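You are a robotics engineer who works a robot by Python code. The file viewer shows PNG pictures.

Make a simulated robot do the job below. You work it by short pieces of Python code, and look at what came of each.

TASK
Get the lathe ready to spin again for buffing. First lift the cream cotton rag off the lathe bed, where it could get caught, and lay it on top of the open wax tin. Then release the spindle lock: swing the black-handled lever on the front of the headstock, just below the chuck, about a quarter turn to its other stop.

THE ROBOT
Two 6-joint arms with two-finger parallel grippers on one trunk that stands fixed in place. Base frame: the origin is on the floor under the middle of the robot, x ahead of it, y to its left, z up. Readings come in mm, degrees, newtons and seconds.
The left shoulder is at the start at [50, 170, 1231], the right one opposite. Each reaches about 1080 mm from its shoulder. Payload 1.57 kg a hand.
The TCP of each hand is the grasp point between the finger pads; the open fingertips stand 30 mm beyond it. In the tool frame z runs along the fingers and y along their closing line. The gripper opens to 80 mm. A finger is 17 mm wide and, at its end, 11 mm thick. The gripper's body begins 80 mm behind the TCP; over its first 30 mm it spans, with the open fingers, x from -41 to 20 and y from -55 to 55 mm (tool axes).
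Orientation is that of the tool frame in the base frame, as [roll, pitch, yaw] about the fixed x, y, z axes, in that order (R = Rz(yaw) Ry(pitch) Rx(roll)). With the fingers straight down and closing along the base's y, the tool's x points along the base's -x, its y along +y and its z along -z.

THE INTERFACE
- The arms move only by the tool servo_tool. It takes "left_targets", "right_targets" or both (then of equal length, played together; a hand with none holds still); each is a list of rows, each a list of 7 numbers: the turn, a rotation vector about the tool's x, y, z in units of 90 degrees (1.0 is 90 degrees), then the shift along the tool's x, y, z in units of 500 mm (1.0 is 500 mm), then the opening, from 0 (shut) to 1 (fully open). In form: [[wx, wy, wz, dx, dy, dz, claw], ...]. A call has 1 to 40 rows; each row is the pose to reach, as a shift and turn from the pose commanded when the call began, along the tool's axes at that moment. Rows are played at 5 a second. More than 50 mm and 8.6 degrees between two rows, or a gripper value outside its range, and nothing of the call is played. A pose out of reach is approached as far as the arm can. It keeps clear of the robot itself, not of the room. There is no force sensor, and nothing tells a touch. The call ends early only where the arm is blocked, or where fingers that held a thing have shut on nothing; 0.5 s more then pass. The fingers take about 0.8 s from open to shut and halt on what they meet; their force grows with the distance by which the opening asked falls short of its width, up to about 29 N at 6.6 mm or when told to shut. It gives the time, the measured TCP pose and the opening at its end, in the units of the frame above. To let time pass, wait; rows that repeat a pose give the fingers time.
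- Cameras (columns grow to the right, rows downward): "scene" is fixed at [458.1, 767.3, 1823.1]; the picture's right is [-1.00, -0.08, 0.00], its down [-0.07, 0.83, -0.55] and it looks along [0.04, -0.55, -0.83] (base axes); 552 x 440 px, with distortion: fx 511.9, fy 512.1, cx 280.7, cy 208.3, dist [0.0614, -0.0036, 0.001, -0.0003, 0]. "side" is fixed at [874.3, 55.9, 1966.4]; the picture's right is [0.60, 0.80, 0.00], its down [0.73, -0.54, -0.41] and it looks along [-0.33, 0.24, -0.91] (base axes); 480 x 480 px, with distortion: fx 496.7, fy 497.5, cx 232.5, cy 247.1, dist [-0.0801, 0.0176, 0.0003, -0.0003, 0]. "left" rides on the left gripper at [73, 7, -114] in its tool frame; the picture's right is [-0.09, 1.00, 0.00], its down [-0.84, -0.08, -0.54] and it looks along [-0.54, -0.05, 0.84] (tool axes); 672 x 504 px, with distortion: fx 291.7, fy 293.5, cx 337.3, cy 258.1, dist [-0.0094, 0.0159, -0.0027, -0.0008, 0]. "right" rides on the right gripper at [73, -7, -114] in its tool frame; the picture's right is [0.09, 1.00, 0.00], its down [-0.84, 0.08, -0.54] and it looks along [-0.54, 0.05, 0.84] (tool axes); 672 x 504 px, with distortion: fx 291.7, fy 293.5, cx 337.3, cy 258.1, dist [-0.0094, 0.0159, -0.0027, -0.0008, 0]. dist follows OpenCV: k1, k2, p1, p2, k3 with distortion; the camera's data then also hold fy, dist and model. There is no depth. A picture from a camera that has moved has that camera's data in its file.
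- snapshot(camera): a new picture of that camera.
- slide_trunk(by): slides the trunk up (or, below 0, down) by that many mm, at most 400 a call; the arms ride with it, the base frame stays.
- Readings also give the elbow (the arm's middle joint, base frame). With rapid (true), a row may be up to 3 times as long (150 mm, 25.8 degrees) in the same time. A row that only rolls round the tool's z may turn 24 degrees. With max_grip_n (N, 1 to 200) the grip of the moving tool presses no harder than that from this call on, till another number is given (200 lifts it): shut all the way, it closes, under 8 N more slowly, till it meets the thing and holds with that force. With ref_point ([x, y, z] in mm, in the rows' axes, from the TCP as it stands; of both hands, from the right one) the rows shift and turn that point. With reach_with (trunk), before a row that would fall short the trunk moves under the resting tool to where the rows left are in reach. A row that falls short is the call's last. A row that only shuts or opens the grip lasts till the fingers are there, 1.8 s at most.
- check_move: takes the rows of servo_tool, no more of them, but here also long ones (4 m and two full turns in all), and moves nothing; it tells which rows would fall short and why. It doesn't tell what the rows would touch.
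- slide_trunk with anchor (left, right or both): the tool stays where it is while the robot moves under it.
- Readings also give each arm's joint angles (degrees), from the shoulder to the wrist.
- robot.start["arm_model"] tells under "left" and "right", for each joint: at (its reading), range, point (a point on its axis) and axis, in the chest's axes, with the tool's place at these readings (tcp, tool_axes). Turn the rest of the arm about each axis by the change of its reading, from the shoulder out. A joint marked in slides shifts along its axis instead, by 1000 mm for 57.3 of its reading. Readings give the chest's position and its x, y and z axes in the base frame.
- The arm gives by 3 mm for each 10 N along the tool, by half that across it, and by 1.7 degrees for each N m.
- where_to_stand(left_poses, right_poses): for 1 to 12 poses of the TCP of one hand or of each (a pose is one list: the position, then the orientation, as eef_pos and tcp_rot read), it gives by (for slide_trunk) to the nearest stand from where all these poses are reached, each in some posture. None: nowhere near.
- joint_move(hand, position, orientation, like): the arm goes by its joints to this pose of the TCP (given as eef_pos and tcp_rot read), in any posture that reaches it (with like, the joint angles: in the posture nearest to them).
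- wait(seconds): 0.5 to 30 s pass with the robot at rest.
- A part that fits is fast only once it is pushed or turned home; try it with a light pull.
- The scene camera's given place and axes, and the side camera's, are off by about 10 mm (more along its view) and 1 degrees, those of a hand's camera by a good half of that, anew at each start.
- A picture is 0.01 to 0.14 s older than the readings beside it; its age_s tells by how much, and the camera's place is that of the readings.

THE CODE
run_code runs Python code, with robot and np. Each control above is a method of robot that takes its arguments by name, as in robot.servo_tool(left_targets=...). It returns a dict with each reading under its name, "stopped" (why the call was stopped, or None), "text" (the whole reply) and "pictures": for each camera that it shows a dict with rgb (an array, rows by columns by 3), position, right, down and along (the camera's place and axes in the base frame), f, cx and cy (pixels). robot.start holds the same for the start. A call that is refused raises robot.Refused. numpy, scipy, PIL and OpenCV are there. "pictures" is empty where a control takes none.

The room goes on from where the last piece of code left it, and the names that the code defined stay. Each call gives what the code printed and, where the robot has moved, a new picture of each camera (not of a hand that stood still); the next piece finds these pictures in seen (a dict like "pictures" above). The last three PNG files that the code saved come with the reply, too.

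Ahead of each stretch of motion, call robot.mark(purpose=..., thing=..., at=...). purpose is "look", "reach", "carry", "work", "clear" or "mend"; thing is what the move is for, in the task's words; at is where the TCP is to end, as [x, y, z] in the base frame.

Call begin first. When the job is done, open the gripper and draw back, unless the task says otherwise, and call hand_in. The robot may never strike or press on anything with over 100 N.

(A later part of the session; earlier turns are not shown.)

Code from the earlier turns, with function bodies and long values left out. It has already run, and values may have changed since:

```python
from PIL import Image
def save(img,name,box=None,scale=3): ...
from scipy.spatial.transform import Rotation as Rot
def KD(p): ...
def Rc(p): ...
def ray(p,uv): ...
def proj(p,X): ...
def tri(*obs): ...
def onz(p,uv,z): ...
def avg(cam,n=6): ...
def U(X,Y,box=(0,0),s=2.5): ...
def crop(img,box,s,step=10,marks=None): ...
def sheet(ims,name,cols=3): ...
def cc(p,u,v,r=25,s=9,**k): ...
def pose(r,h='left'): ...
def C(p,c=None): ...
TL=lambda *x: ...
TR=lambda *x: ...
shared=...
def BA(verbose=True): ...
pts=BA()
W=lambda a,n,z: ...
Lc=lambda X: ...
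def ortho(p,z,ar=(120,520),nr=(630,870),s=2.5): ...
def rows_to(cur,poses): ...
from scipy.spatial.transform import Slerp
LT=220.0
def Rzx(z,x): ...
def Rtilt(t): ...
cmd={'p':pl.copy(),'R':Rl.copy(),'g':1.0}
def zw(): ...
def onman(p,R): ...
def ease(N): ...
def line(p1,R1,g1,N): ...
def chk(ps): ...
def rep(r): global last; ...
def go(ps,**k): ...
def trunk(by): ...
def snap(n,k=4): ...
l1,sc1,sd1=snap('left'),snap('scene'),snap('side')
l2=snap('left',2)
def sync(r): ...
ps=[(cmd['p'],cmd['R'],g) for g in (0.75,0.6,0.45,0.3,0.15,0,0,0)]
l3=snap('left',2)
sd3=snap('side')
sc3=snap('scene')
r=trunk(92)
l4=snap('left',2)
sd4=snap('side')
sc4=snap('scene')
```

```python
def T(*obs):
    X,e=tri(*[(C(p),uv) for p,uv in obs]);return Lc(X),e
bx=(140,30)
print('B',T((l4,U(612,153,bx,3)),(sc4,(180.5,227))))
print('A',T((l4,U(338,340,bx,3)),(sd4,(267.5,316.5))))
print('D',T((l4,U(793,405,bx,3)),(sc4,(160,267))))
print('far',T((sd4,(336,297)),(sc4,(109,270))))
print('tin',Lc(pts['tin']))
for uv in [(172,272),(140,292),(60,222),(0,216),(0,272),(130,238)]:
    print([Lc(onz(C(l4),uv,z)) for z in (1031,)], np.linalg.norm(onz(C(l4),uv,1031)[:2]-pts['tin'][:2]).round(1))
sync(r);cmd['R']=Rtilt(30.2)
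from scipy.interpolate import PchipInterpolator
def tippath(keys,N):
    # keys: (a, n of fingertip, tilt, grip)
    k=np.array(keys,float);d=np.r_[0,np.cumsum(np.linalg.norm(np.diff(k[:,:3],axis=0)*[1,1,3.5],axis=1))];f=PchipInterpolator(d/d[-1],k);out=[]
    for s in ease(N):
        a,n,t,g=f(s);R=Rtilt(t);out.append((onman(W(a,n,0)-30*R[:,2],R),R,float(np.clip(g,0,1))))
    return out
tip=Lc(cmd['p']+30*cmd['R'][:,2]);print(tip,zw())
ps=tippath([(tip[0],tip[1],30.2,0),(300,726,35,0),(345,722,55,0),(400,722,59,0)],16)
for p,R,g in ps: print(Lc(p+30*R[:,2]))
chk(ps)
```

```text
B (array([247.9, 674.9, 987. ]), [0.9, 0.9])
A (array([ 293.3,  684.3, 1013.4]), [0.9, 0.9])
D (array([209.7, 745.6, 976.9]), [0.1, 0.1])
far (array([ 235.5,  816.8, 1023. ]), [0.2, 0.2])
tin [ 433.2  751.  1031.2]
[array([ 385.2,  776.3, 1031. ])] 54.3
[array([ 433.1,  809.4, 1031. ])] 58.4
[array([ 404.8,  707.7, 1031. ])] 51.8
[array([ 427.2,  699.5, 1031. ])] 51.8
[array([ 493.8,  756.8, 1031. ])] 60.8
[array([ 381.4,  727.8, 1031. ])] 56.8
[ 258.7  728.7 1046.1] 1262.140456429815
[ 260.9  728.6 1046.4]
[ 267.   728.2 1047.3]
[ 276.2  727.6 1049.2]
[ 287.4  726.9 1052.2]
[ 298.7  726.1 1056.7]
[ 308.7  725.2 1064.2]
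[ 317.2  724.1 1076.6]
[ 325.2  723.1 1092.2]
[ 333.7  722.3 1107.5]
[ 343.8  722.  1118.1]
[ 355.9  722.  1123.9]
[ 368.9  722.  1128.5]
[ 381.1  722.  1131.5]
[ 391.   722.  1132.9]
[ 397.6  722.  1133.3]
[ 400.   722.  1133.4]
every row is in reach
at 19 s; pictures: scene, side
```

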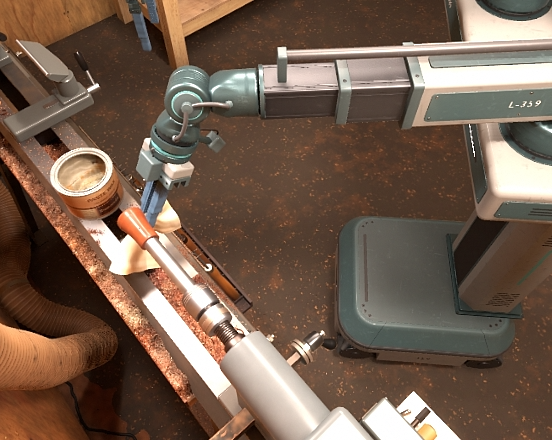

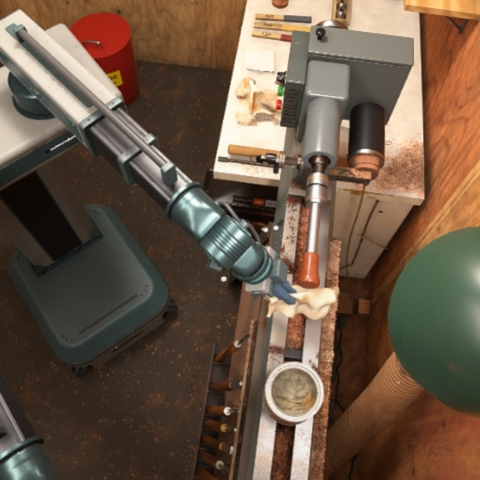

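```python
ps=tippath([(tip[0],tip[1],30.2,0),(298,728,35,0),(345,727,55,0),(392,727,61,0),(433,727,58,0)],17)
r=go(ps)
l5=snap('left',2);sd5=snap('side');sc5=snap('scene')
save(l5['rgb'],'a.png',(140,0,540,380),3)
sheet([crop(sd5['rgb'],(230,330,370,460),5),crop(sc5['rgb'],(5,110,145,240),5)],'b.png',2)
```

```text
t 22.5 stopped None TCP(a,n,z) [ 433.7  699.8 1146.2] err [ 0.7 -1.7  0.6] rot err [0.27 0.   0.11] open 5.6 q [-10.4, 0.0, 6.2, 6.8, -52.8, -60.9, 69.9] chest [3.1, 0.3, 1263.9]
at 23 s; pictures: scene, left, side, a.png, b.png
```

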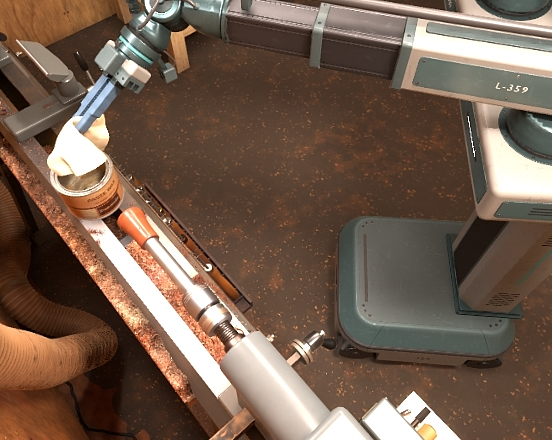

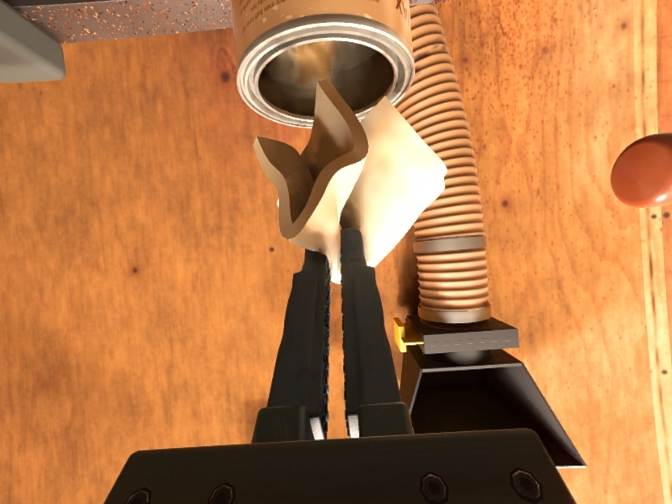

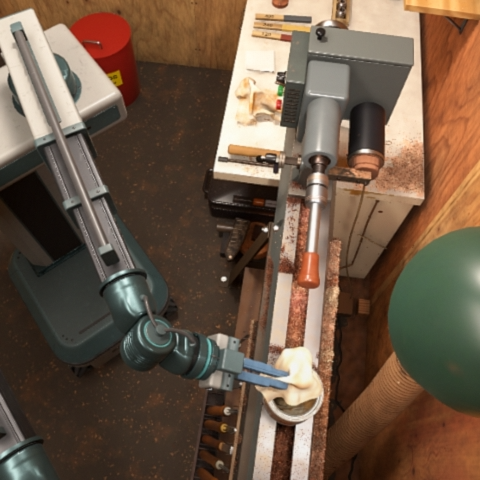

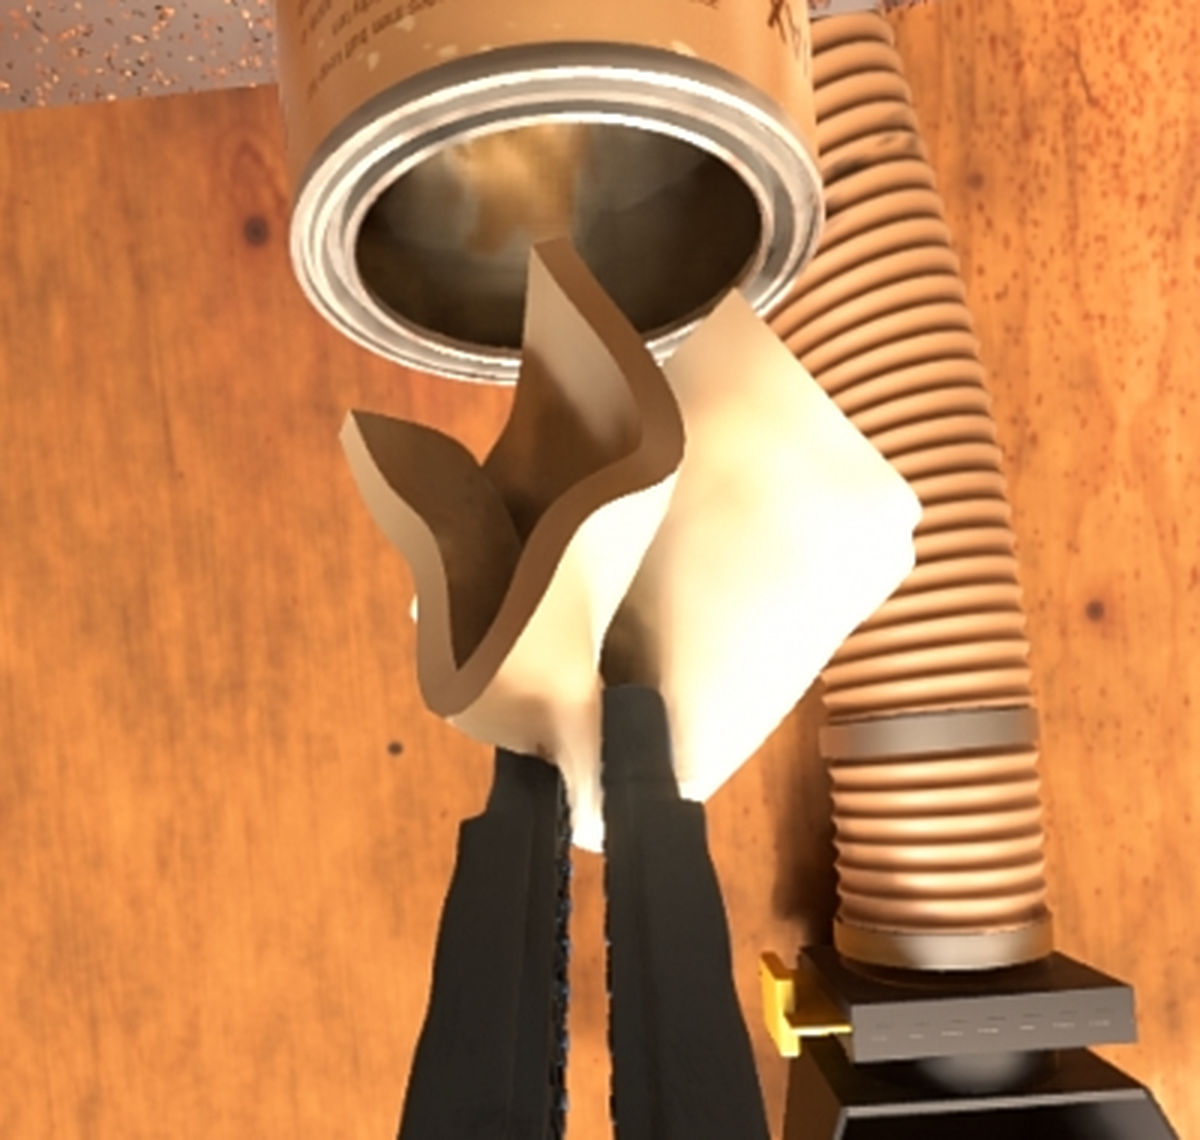

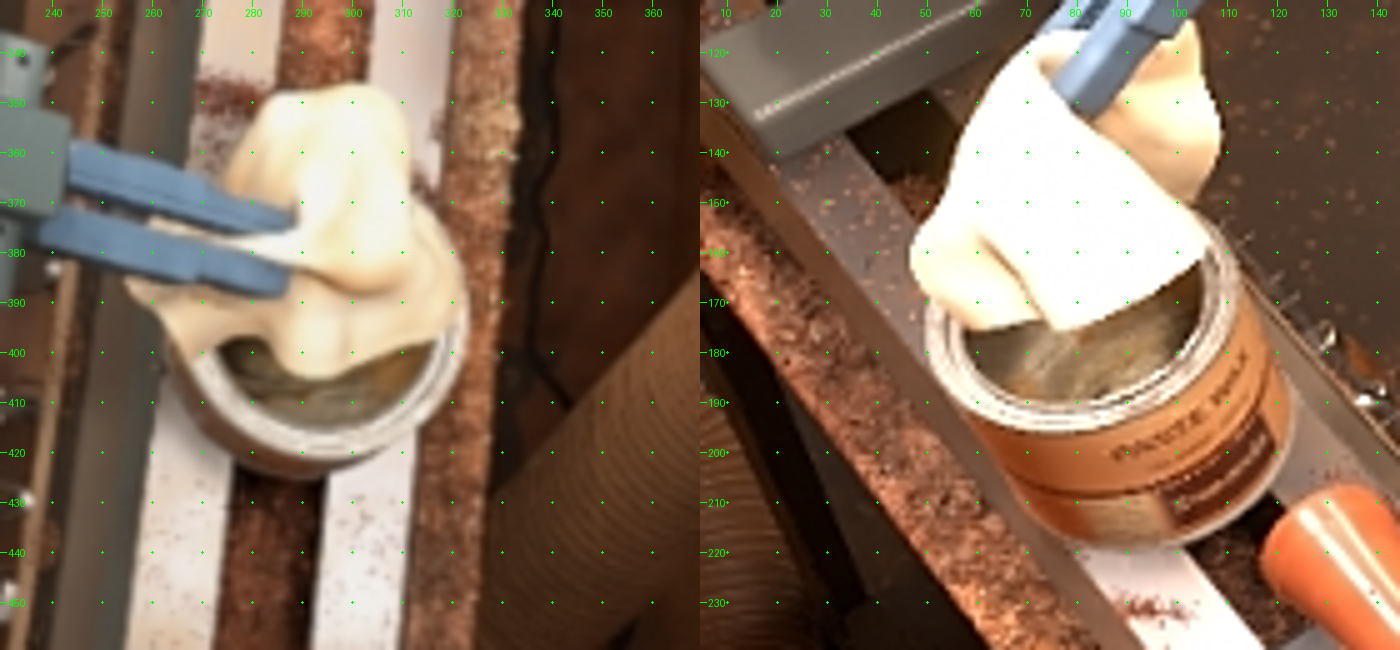

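```python
ps=tippath([(433,727,58,0),(441,736,36.5,0)],11)
r=go(ps)
def look_tin():
    global l6,sd6,sc6
    l6=snap('left',2);sd6=snap('side');sc6=snap('scene')
    save(l6['rgb'],'a.png',(140,0,540,380),3)
    sheet([crop(sd6['rgb'],(230,330,370,460),5),crop(sc6['rgb'],(5,110,145,240),5)],'b.png',2)
look_tin()
```

```text
t 25.6 stopped None TCP(a,n,z) [ 441.9  716.2 1088.4] err [ 0.9 -2.   3.1] rot err [ 0.2 -0.3  0. ] open 5.6 q [-5.8, 0.0, 7.7, 8.2, -30.1, -67.6, 56.8] chest [3.2, 0.4, 1263.9]
at 26 s; pictures: scene, left, side, a.png, b.png
```

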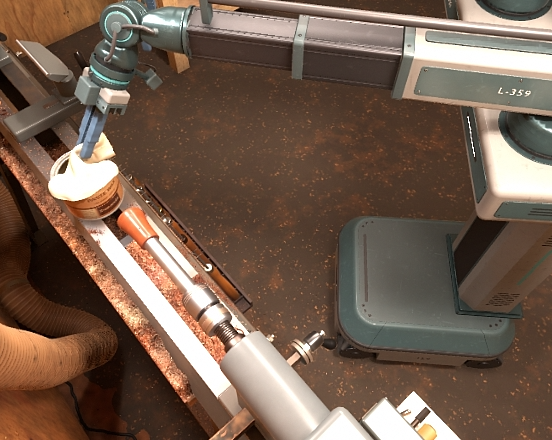

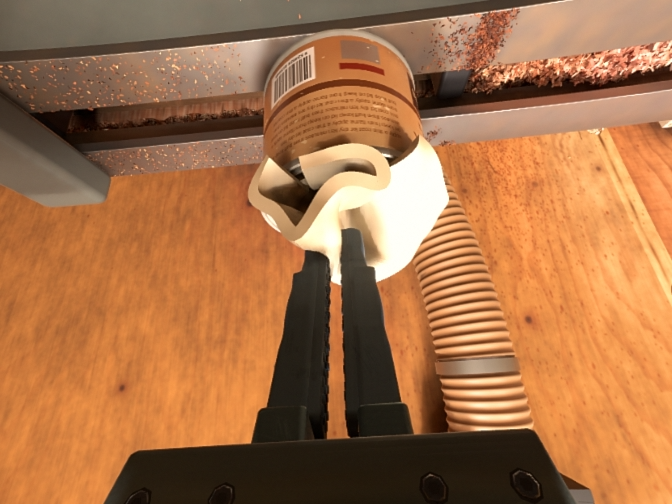

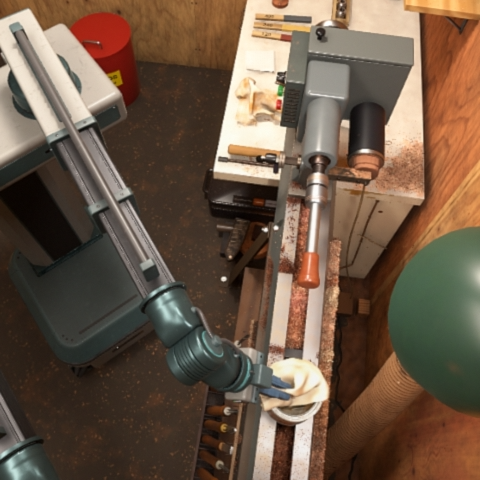

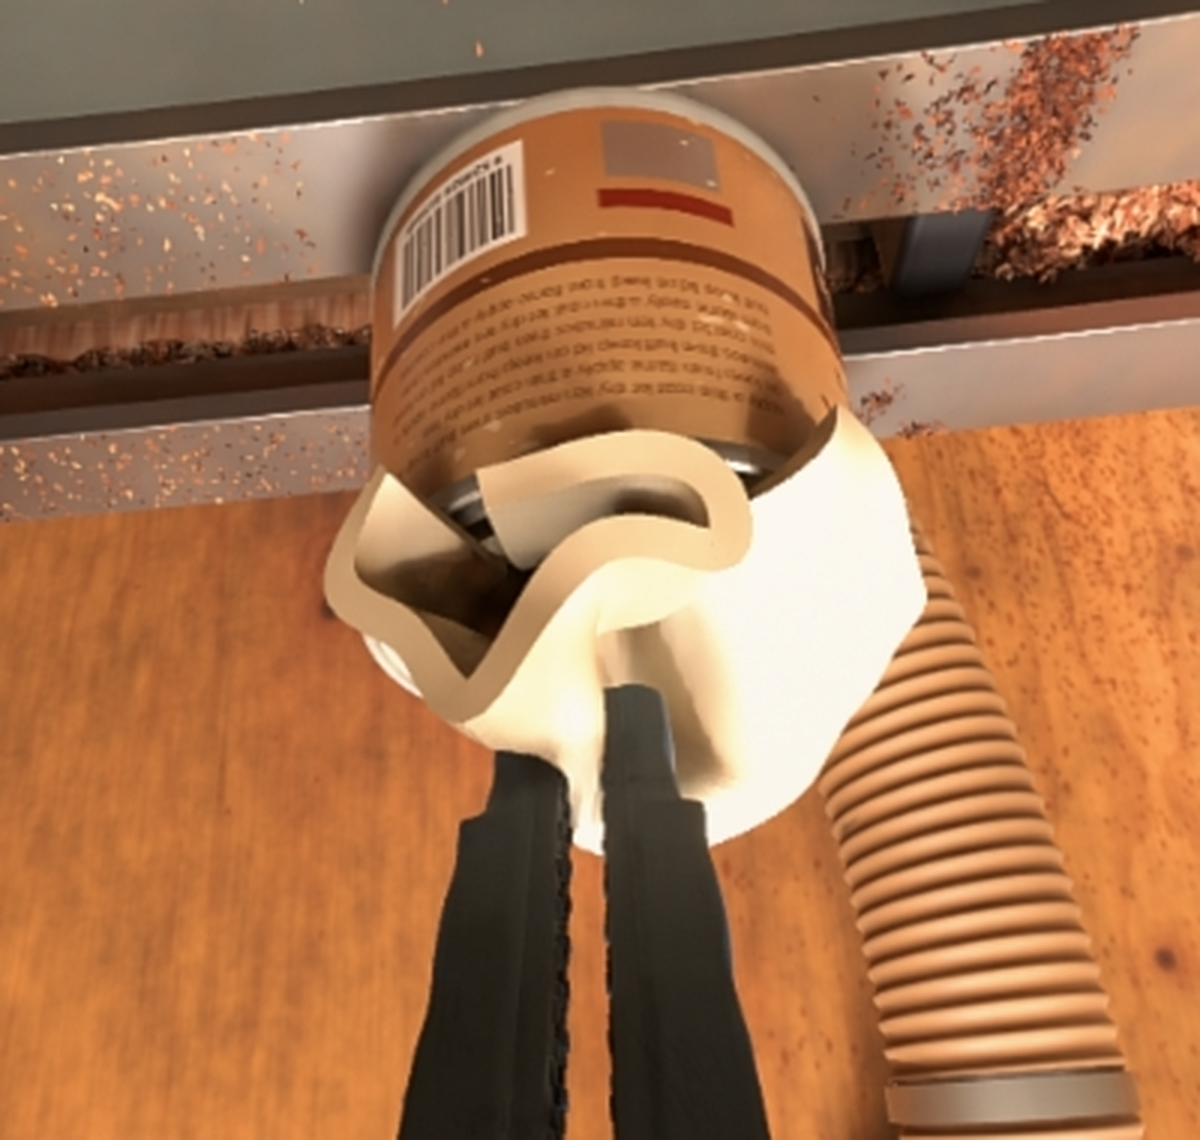

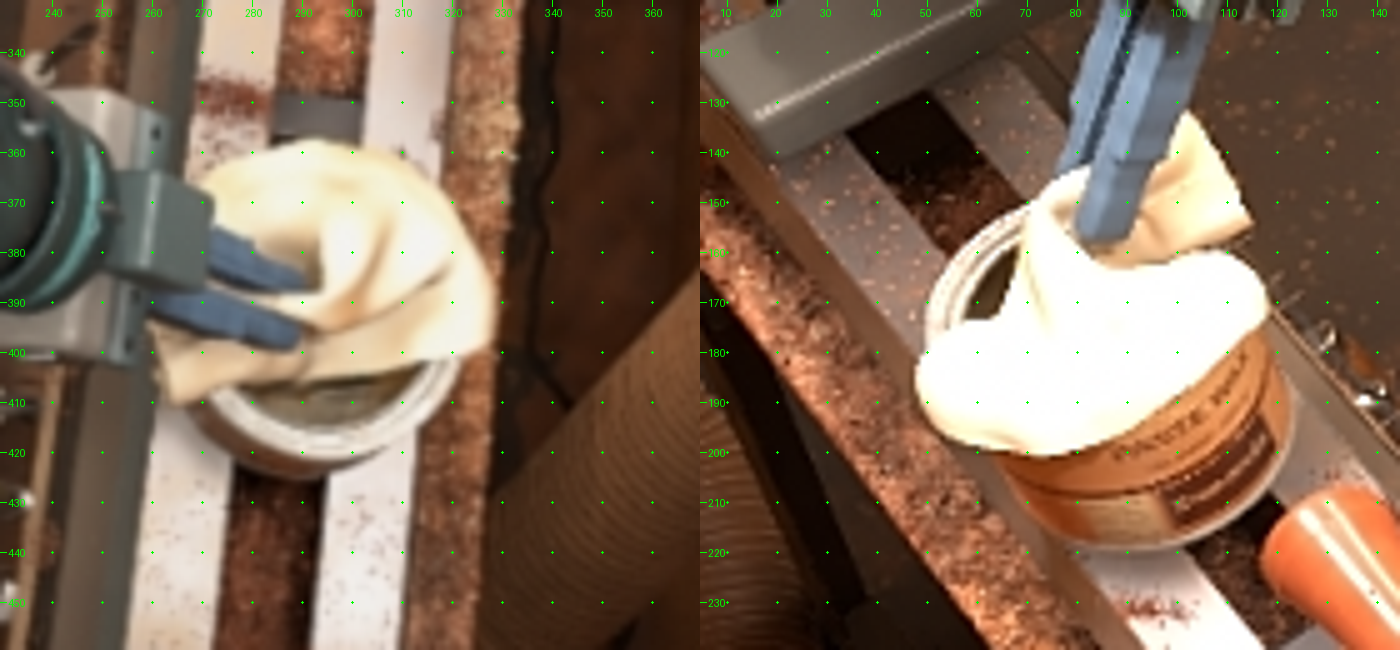

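```python
sc7=snap('scene',10);sd7=snap('side',10)
def gam(img,g=0.5,hi=255): return (np.clip(img/hi,0,1)**g*255).astype(np.uint8)
sheet([crop(gam(sc7['rgb'],0.7,160),(280,310,370,385),11),crop(gam(sd7['rgb'],0.6),(235,125,325,200),11)],'a.png',1)
sheet([crop(sc7['rgb'],(290,370,460,440),6),crop(sd7['rgb'],(240,20,410,150),6)],'b.png',1)
print('box',T((sc7,U(963,993)),(sd7,U(719,206))))
```

```text
box (array([-197.2,  660.6, 1144.7]), [2.2, 2.2])
at 26 s; pictures: a.png, b.png
```

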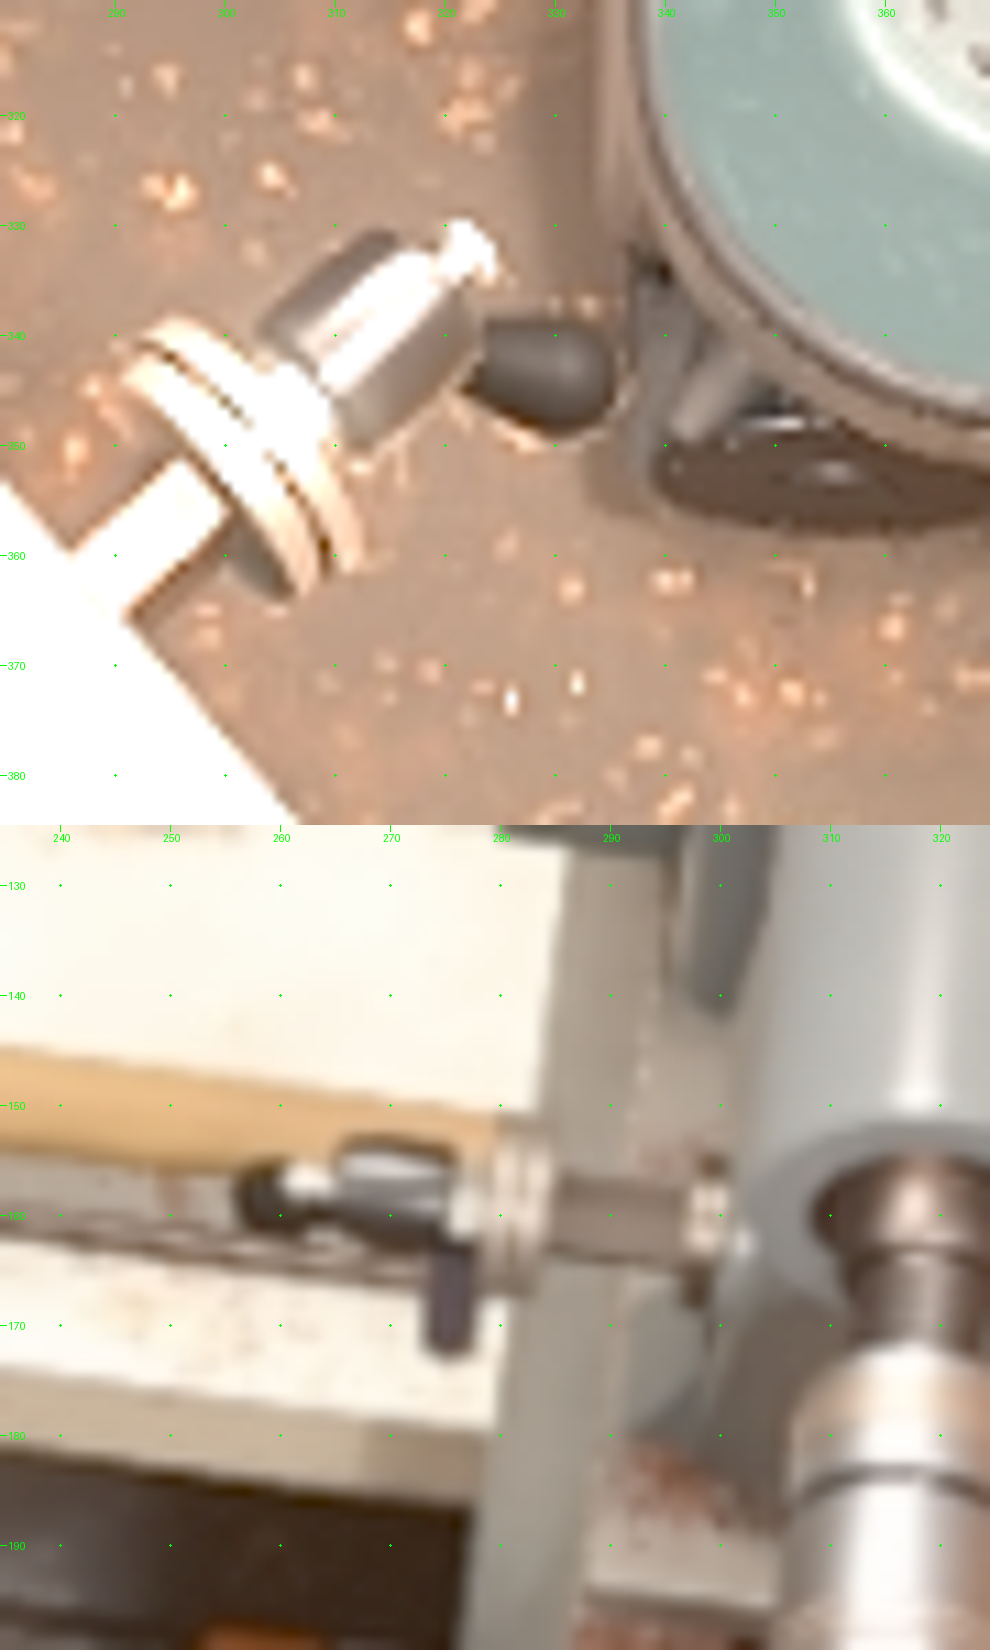

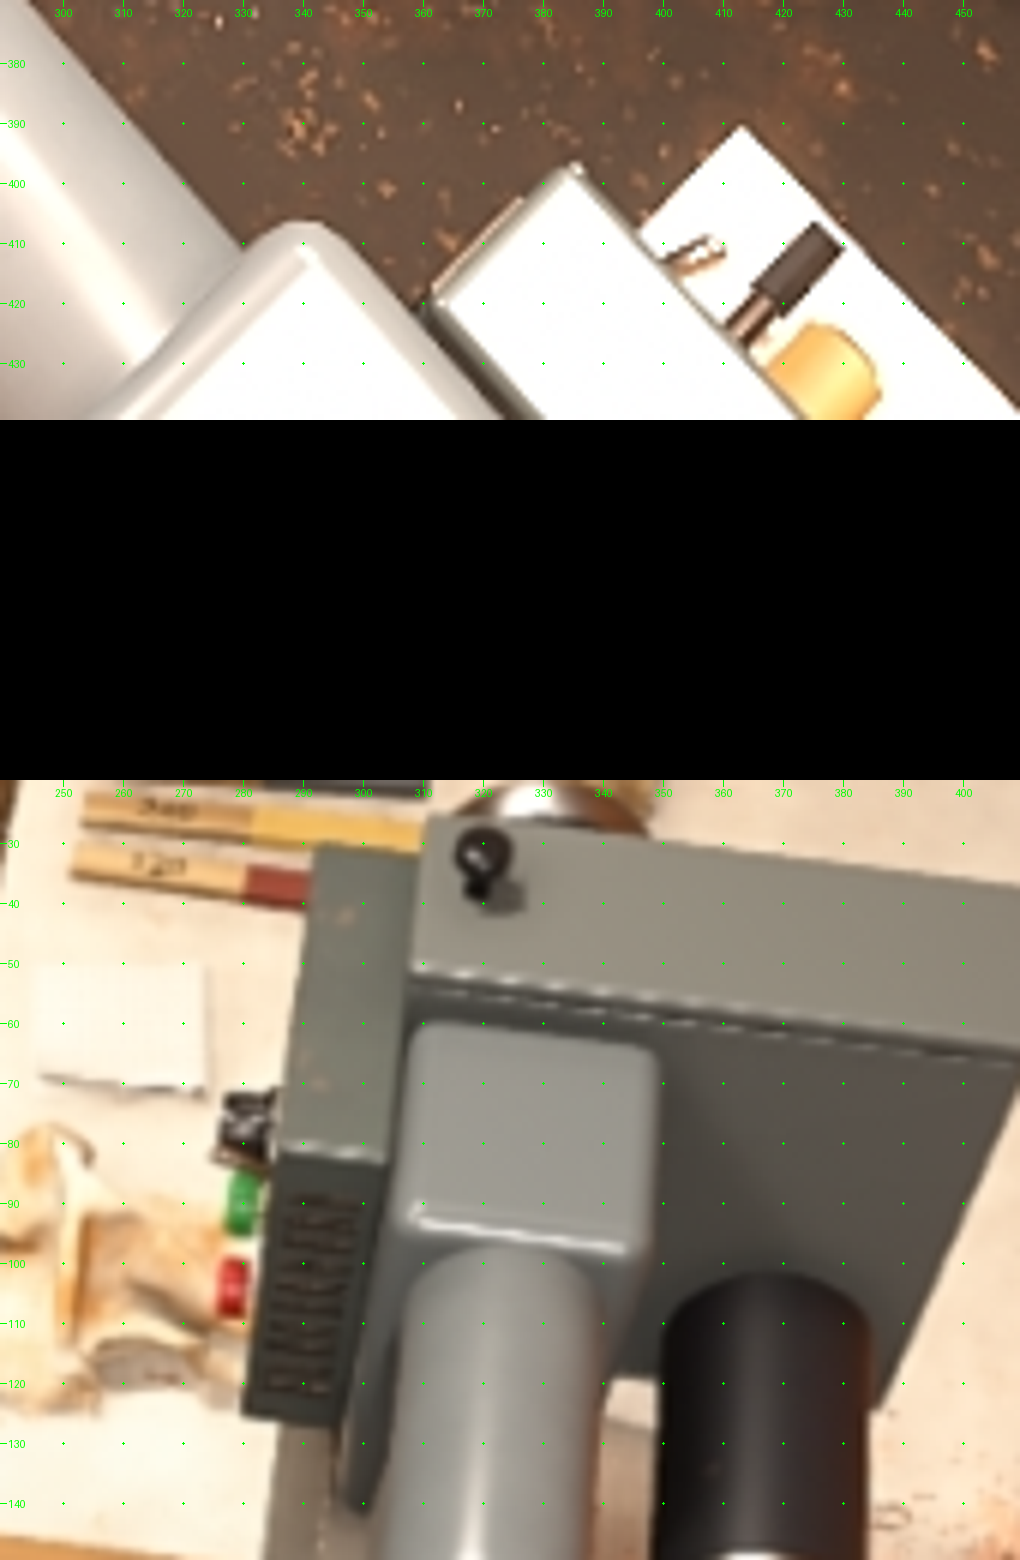

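```python
ps=[(cmd['p'],cmd['R'],0.55)]+tippath([(441,736,36.5,0.55),(441,700,52,0.55),(425,655,55,0.55)],9)
robot.mark(purpose='clear',thing='cream cotton rag',at=[float(x) for x in ps[-1][0]])
r=go(ps)
look_tin()
```

```text
t 28.6 stopped None TCP(a,n,z) [ 423.9  628.5 1138.1] err [-1.1 -1.9  2.1] rot err [ 0.08 -0.2   0.06] open 44.7 q [-15.1, 0.0, 5.0, 5.5, -51.3, -65.7, 71.9] chest [3.0, 0.2, 1263.8]
at 29 s; pictures: scene, left, side, a.png, b.png
```

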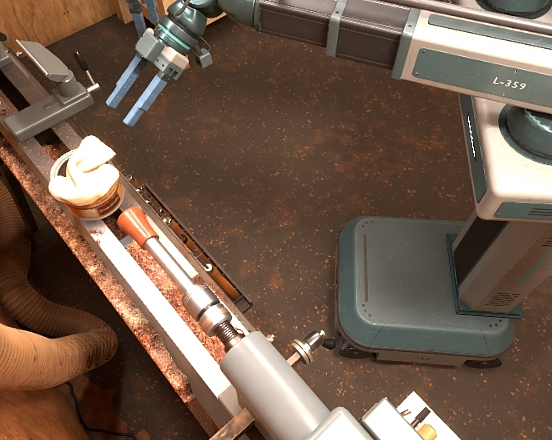

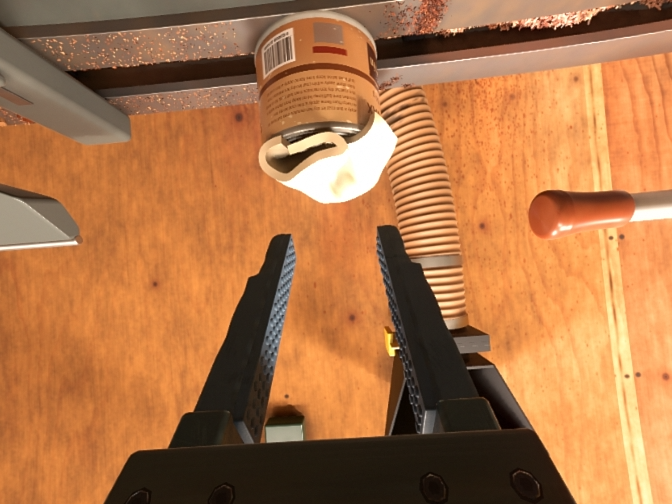

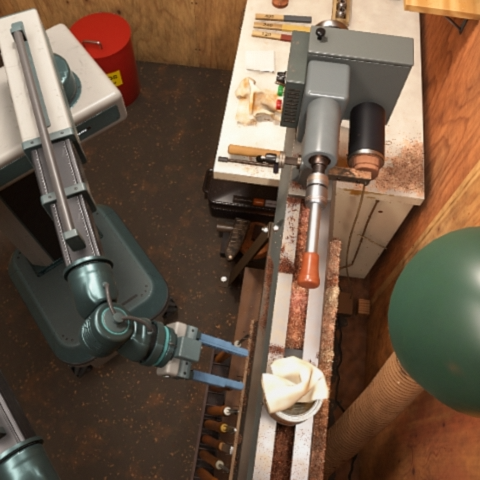

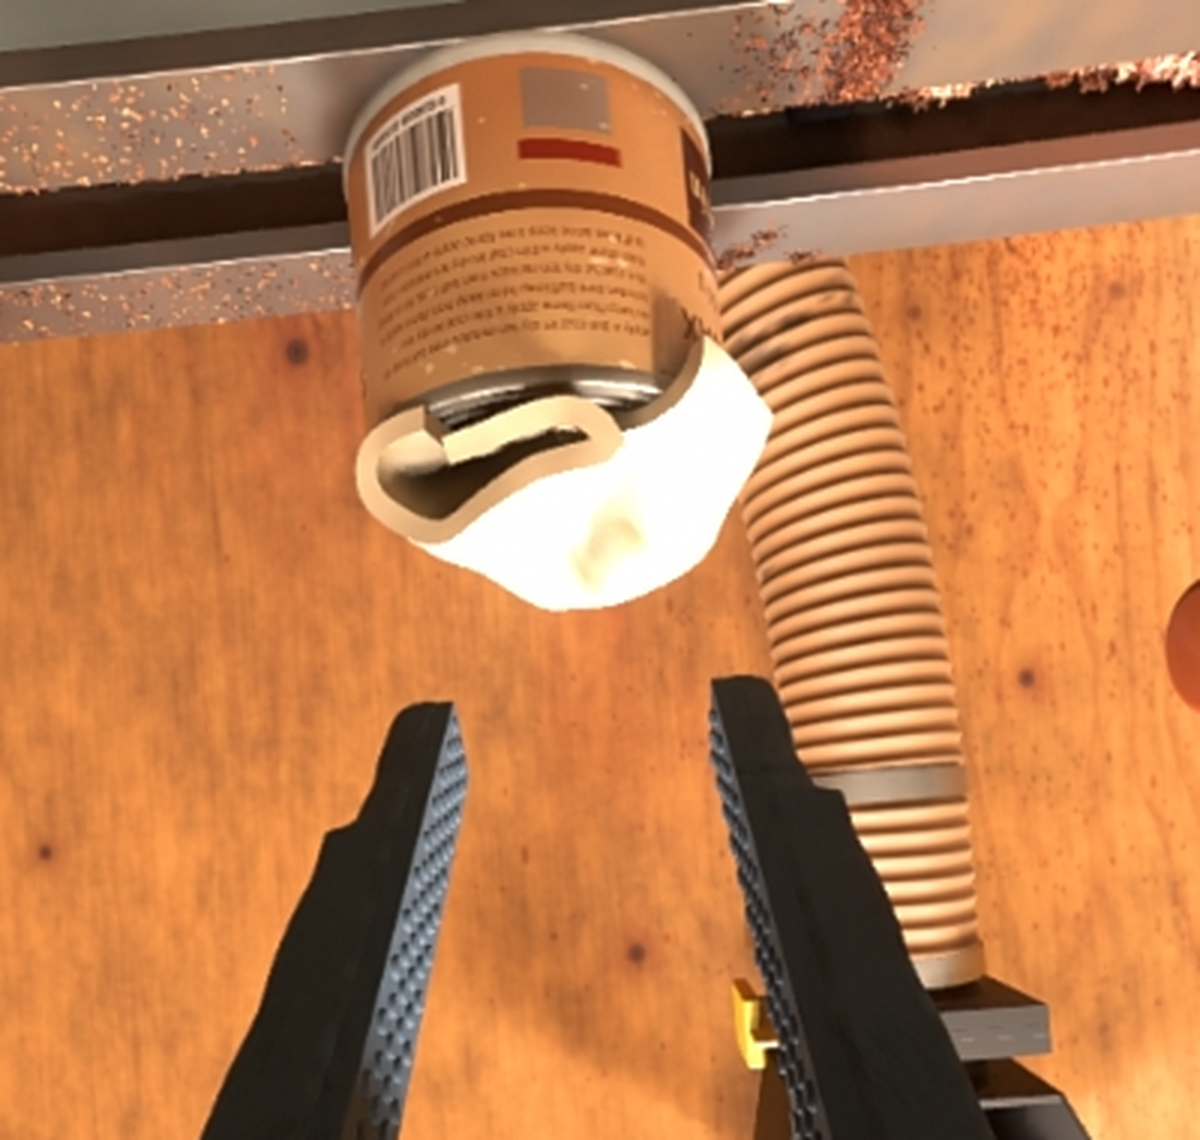

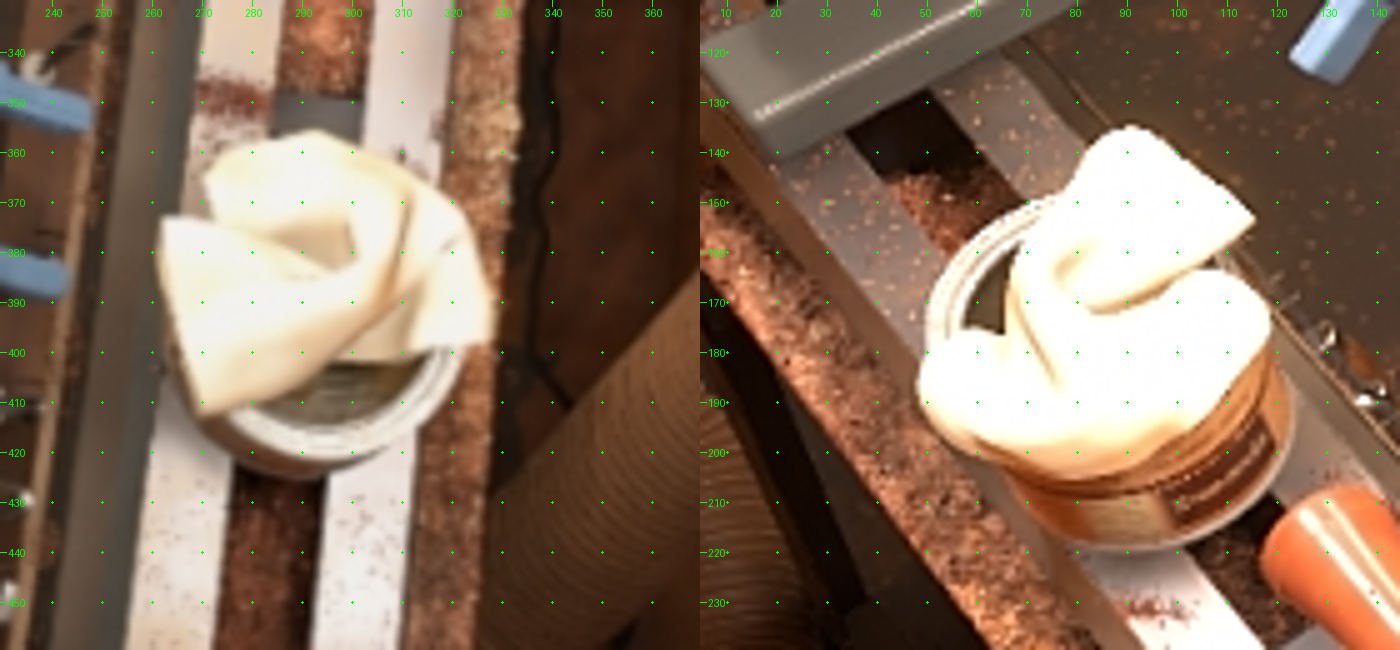

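```python
def Ry_t(yaw,t): return Rot.from_euler('z',yaw,degrees=True).as_matrix()@Rtilt(t)
def wline(w1,R1,g1,N):
    w0=cmd['p']-LT*cmd['R'][:,2];w1=W(w1[0],w1[1],w0[2])
    sl=Slerp([0,1],Rot.from_matrix([cmd['R'],R1]));out=[]
    for s in ease(N):
        R=sl(min(s,1)).as_matrix();out.append((w0*(1-s)+w1*s+LT*R[:,2],R,cmd['g']*(1-s)+g1*s))
    return out
ps=wline((160,503),Ry_t(55,55),0.55,17)
print(Lc(ps[-1][0]))
if 'every row' in chk(ps):
    robot.mark(purpose='reach',thing='black-handled spindle lock lever',at=[float(x) for x in W(-80,622,1005)])
    r=go(ps)
    l8=snap('left',5);save(l8['rgb'],'a.png',scale=2)
    print(proj(C(l8),[W(-70,628,1032),W(-86,622,1002)]))
```

```text
[  12.4  606.4 1136. ]
every row is in reach
t 32.5 stopped None TCP(a,n,z) [  10.5  605.2 1137.3] err [-1.8 -1.2  1.3] rot err [ 0.34  0.1  -0.12] open 44.7 q [10.0, 0.0, 0.4, 0.8, -54.9, -89.7, 90.2] chest [2.8, 0.7, 1263.9]
[[370.69110542 132.18276125]
 [385.16925444  98.21364471]]
at 33 s; pictures: scene, left, side, a.png
```

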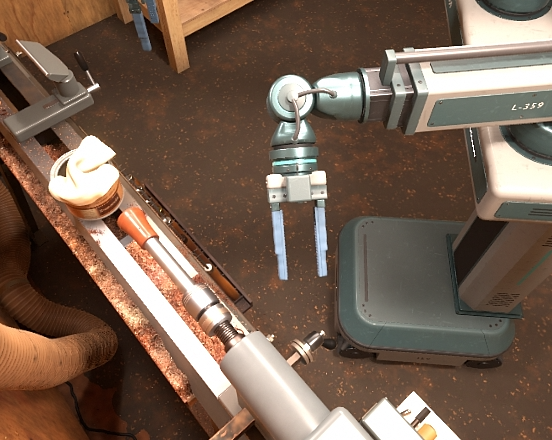

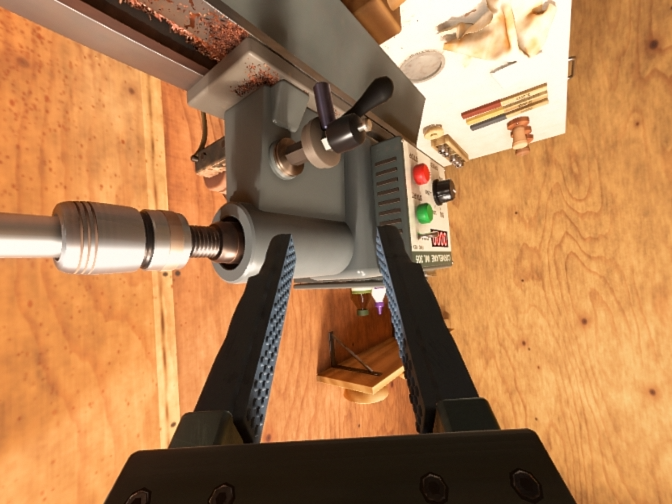

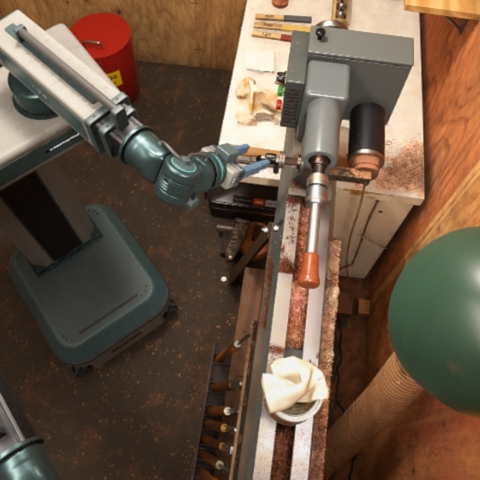

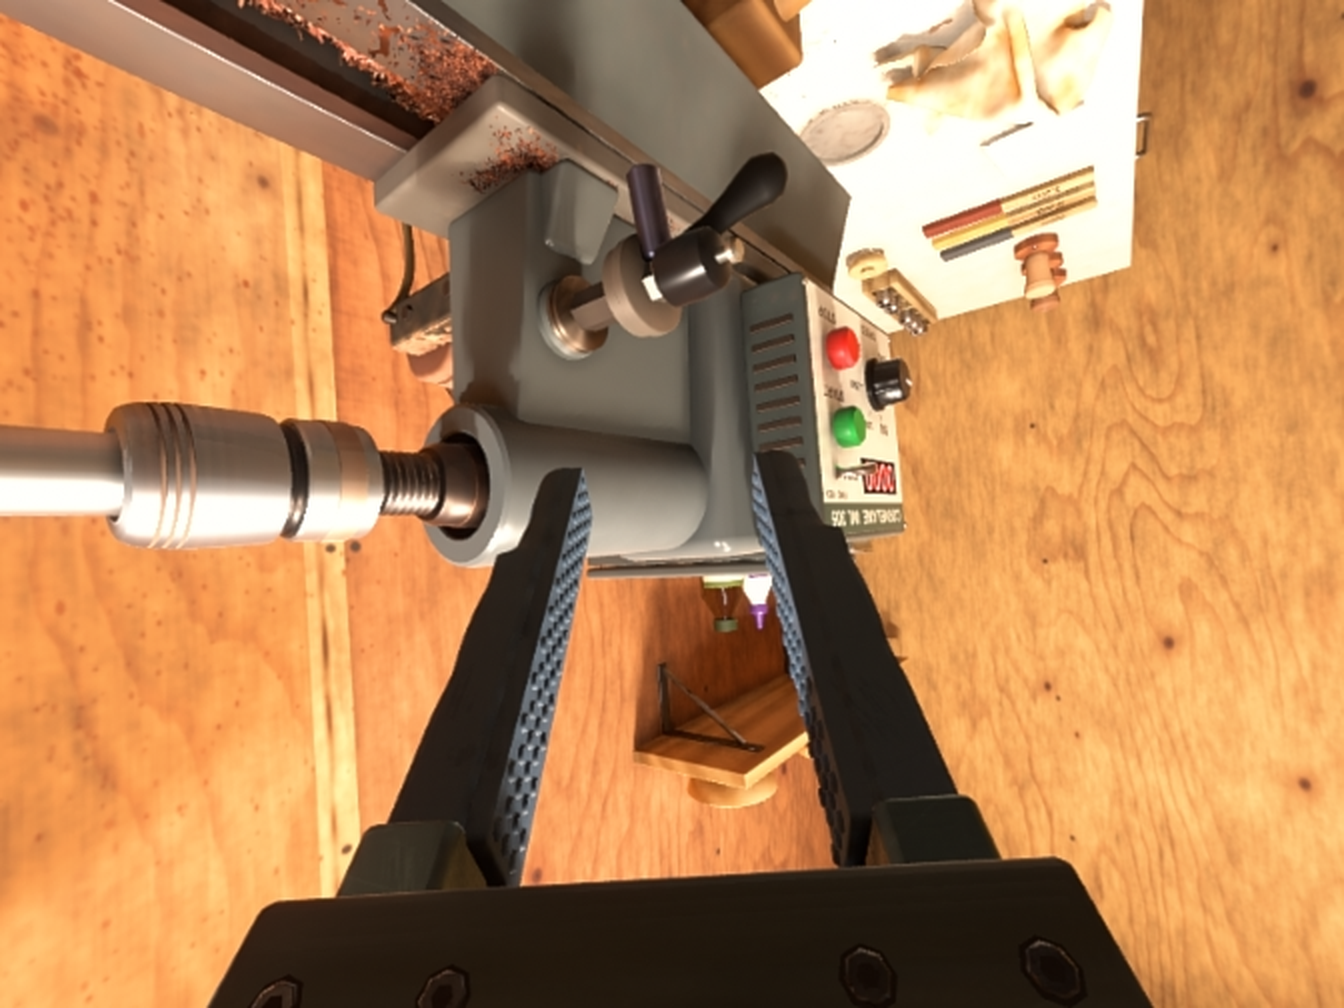

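```python
l8=snap('left',10)
crop(gam(l8['rgb'],0.65),(255,60,410,195),8).save('a.png')
Image.fromarray(gam(l8['rgb'],0.75)).crop((180,20,470,290)).rotate(180).resize((1160,1080),Image.LANCZOS).save('b.png')
```

```text
at 33 s; pictures: a.png, b.png
```

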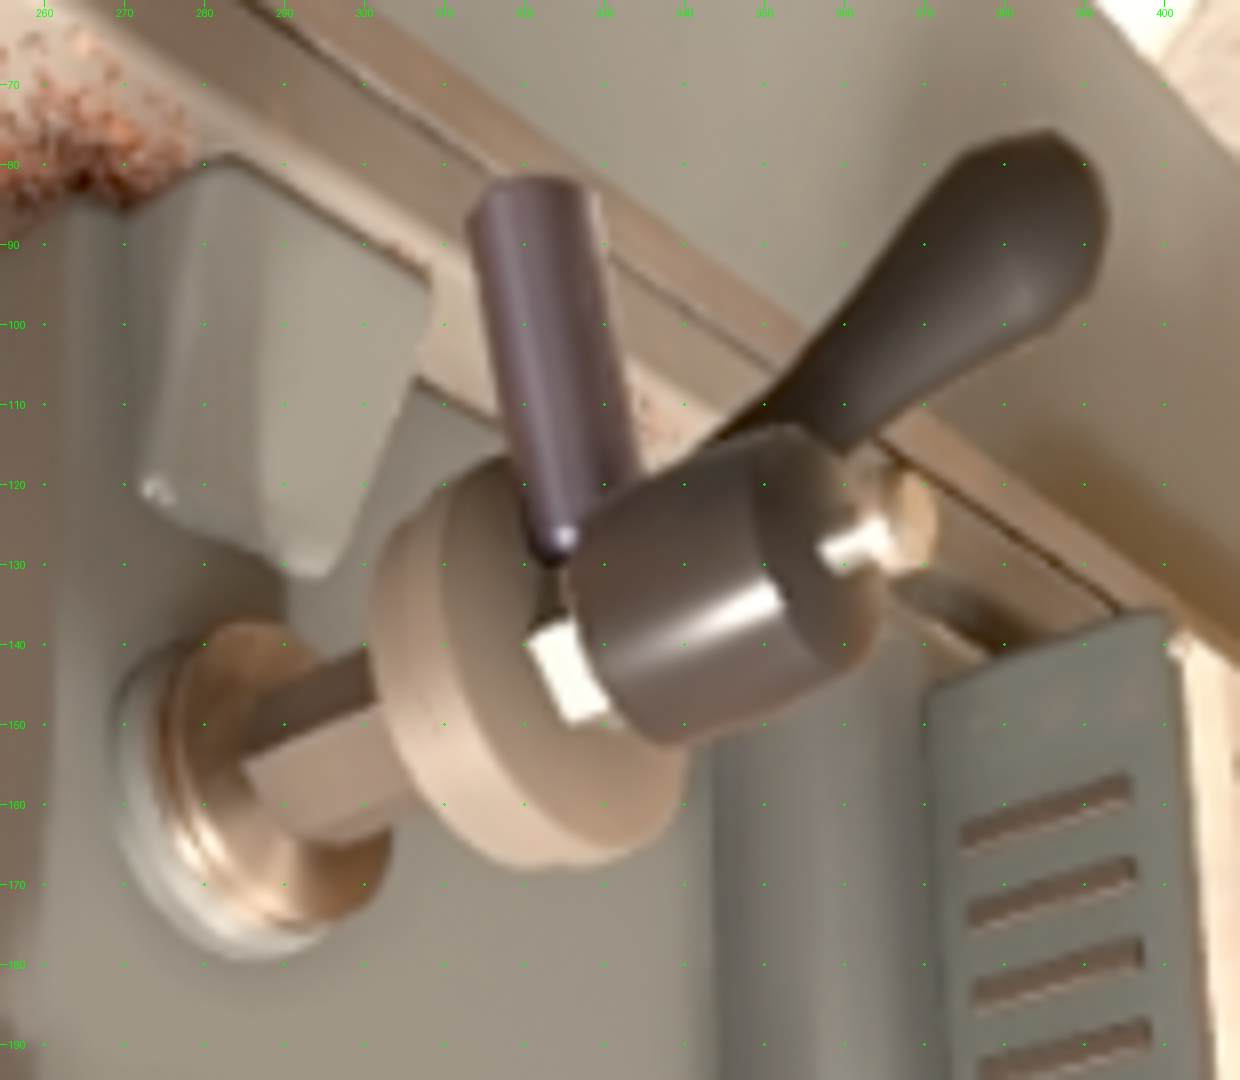

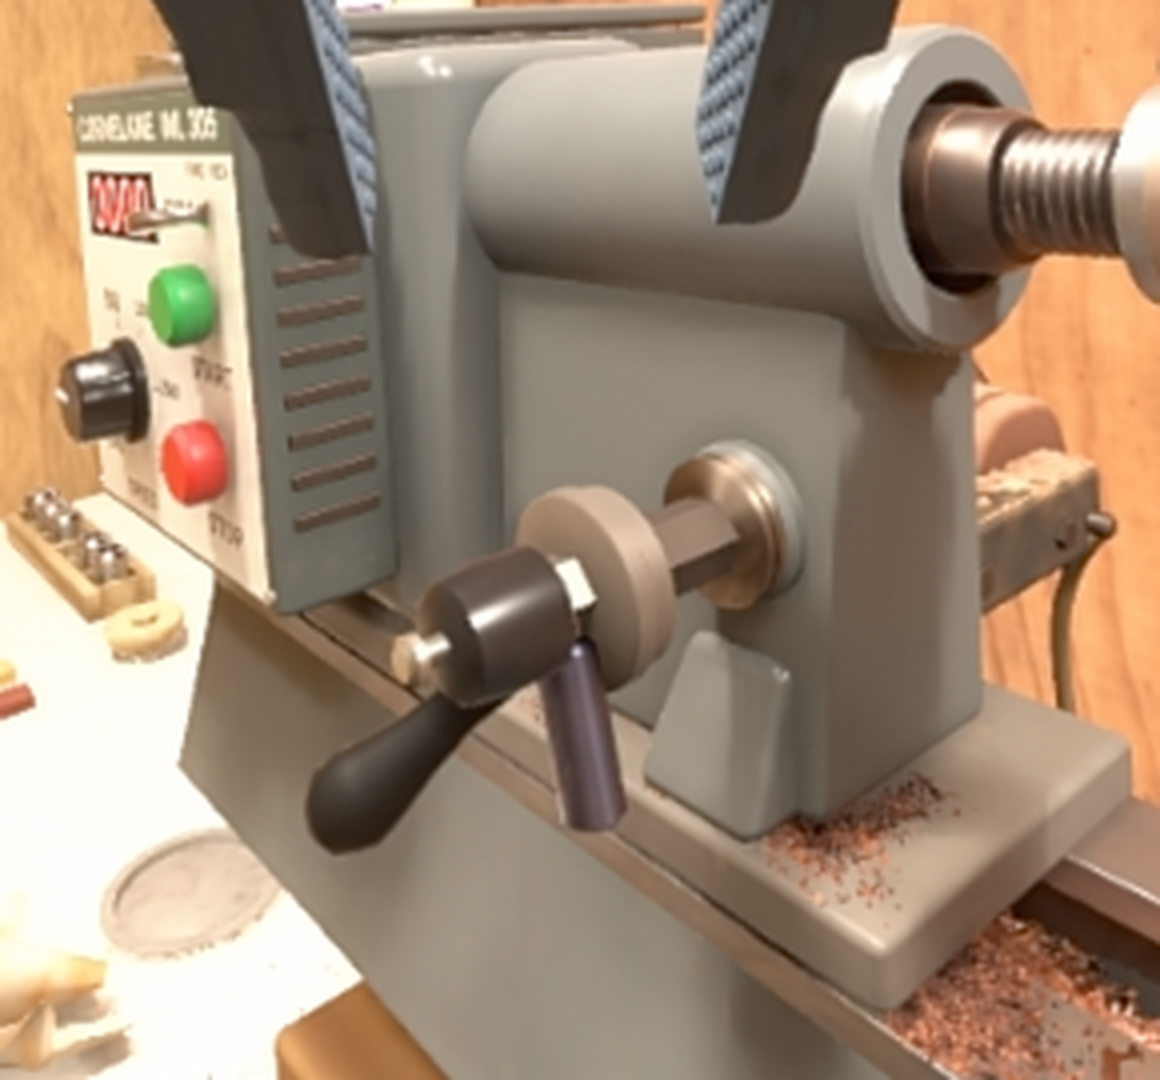

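```python
shared['screw']=[(sc7,(322.5,332),1),(sd7,(262,156.8),1),(l8,(367.5,124),1)]
shared['handle']=[(sc7,(330,343.5),1),(sd7,(259.3,158),1),(l8,(381.5,88.5),1)]
shared['pin']=[(sd7,(275.2,171.8),1),(l8,(321,87),1)]
shared['disc']=[(sc7,(301.3,351),1),(sd7,(281.5,159),1.5),(l8,(320.7,142),1)]
shared['boxlow']=[(sd7,(279.7,125),1),(l8,(402,137),2)]
shared['ragA'].append((l1,(189.2,91.8),1.5));shared['ragB'].append((l1,(470.5,42.5),1.5))
pts=BA(False)
for k in('screw','handle','pin','disc','boxlow','tin'): print(k,Lc(pts[k]),[(proj(C(p),pts[k])[0]-uv).round(1).tolist() for p,uv,s in shared[k]])
print('hub front',T((l8,(356.5,128)),(sd7,(265,157.3)),(sc7,(318.5,335.5))))
print('hub back',T((l8,(334,138)),(sd7,(275.5,158.3)),(sc7,(307.5,345))))
print('root',T((l8,(290.5,155)),(sd7,(297,160.7))))
print(Lc(C(l8)['position']))
```

```text
scene [-1.3   1.29  0.27  3.16  7.27 34.93]
side [-0.11 -0.14  0.15  2.42 -0.01  4.01]
left [  0.03   0.14   0.26   0.15 -10.58   0.77]
right [-0.09 -0.1   0.15  1.74 -1.71  8.64]
screw [ -67.6  628.5 1027.7] [[-0.1, 0.1], [-0.3, 0.1], [0.0, 0.0]]
handle [-83.  622.6 997. ] [[0.3, 0.1], [0.1, 0.7], [0.0, 0.1]]
pin [-59.  662.6 988.5] [[-0.1, -0.4], [-0.1, -0.1]]
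disc [ -66.7  672.8 1026.5] [[-0.8, 0.1], [-0.3, 0.9], [0.5, 0.1]]
boxlow [-195.6  658.9  986. ] [[-0.1, -0.2], [-0.4, -0.1]]
tin [ 433.2  750.3 1031.4] [[0.6, -0.2], [0.6, 0.2]]
hub front (array([ -67.1,  636.6, 1027.8]), [1.1, 0.8, 0.4])
hub back (array([ -67.3,  659.4, 1028. ]), [0.6, 0.6, 0.4])
root (array([ -68. ,  708.9, 1026.8]), [1.6, 1.6])
[ 115.9  522.8 1131.8]
at 33 s; pictures: none, as the robot has not moved
```

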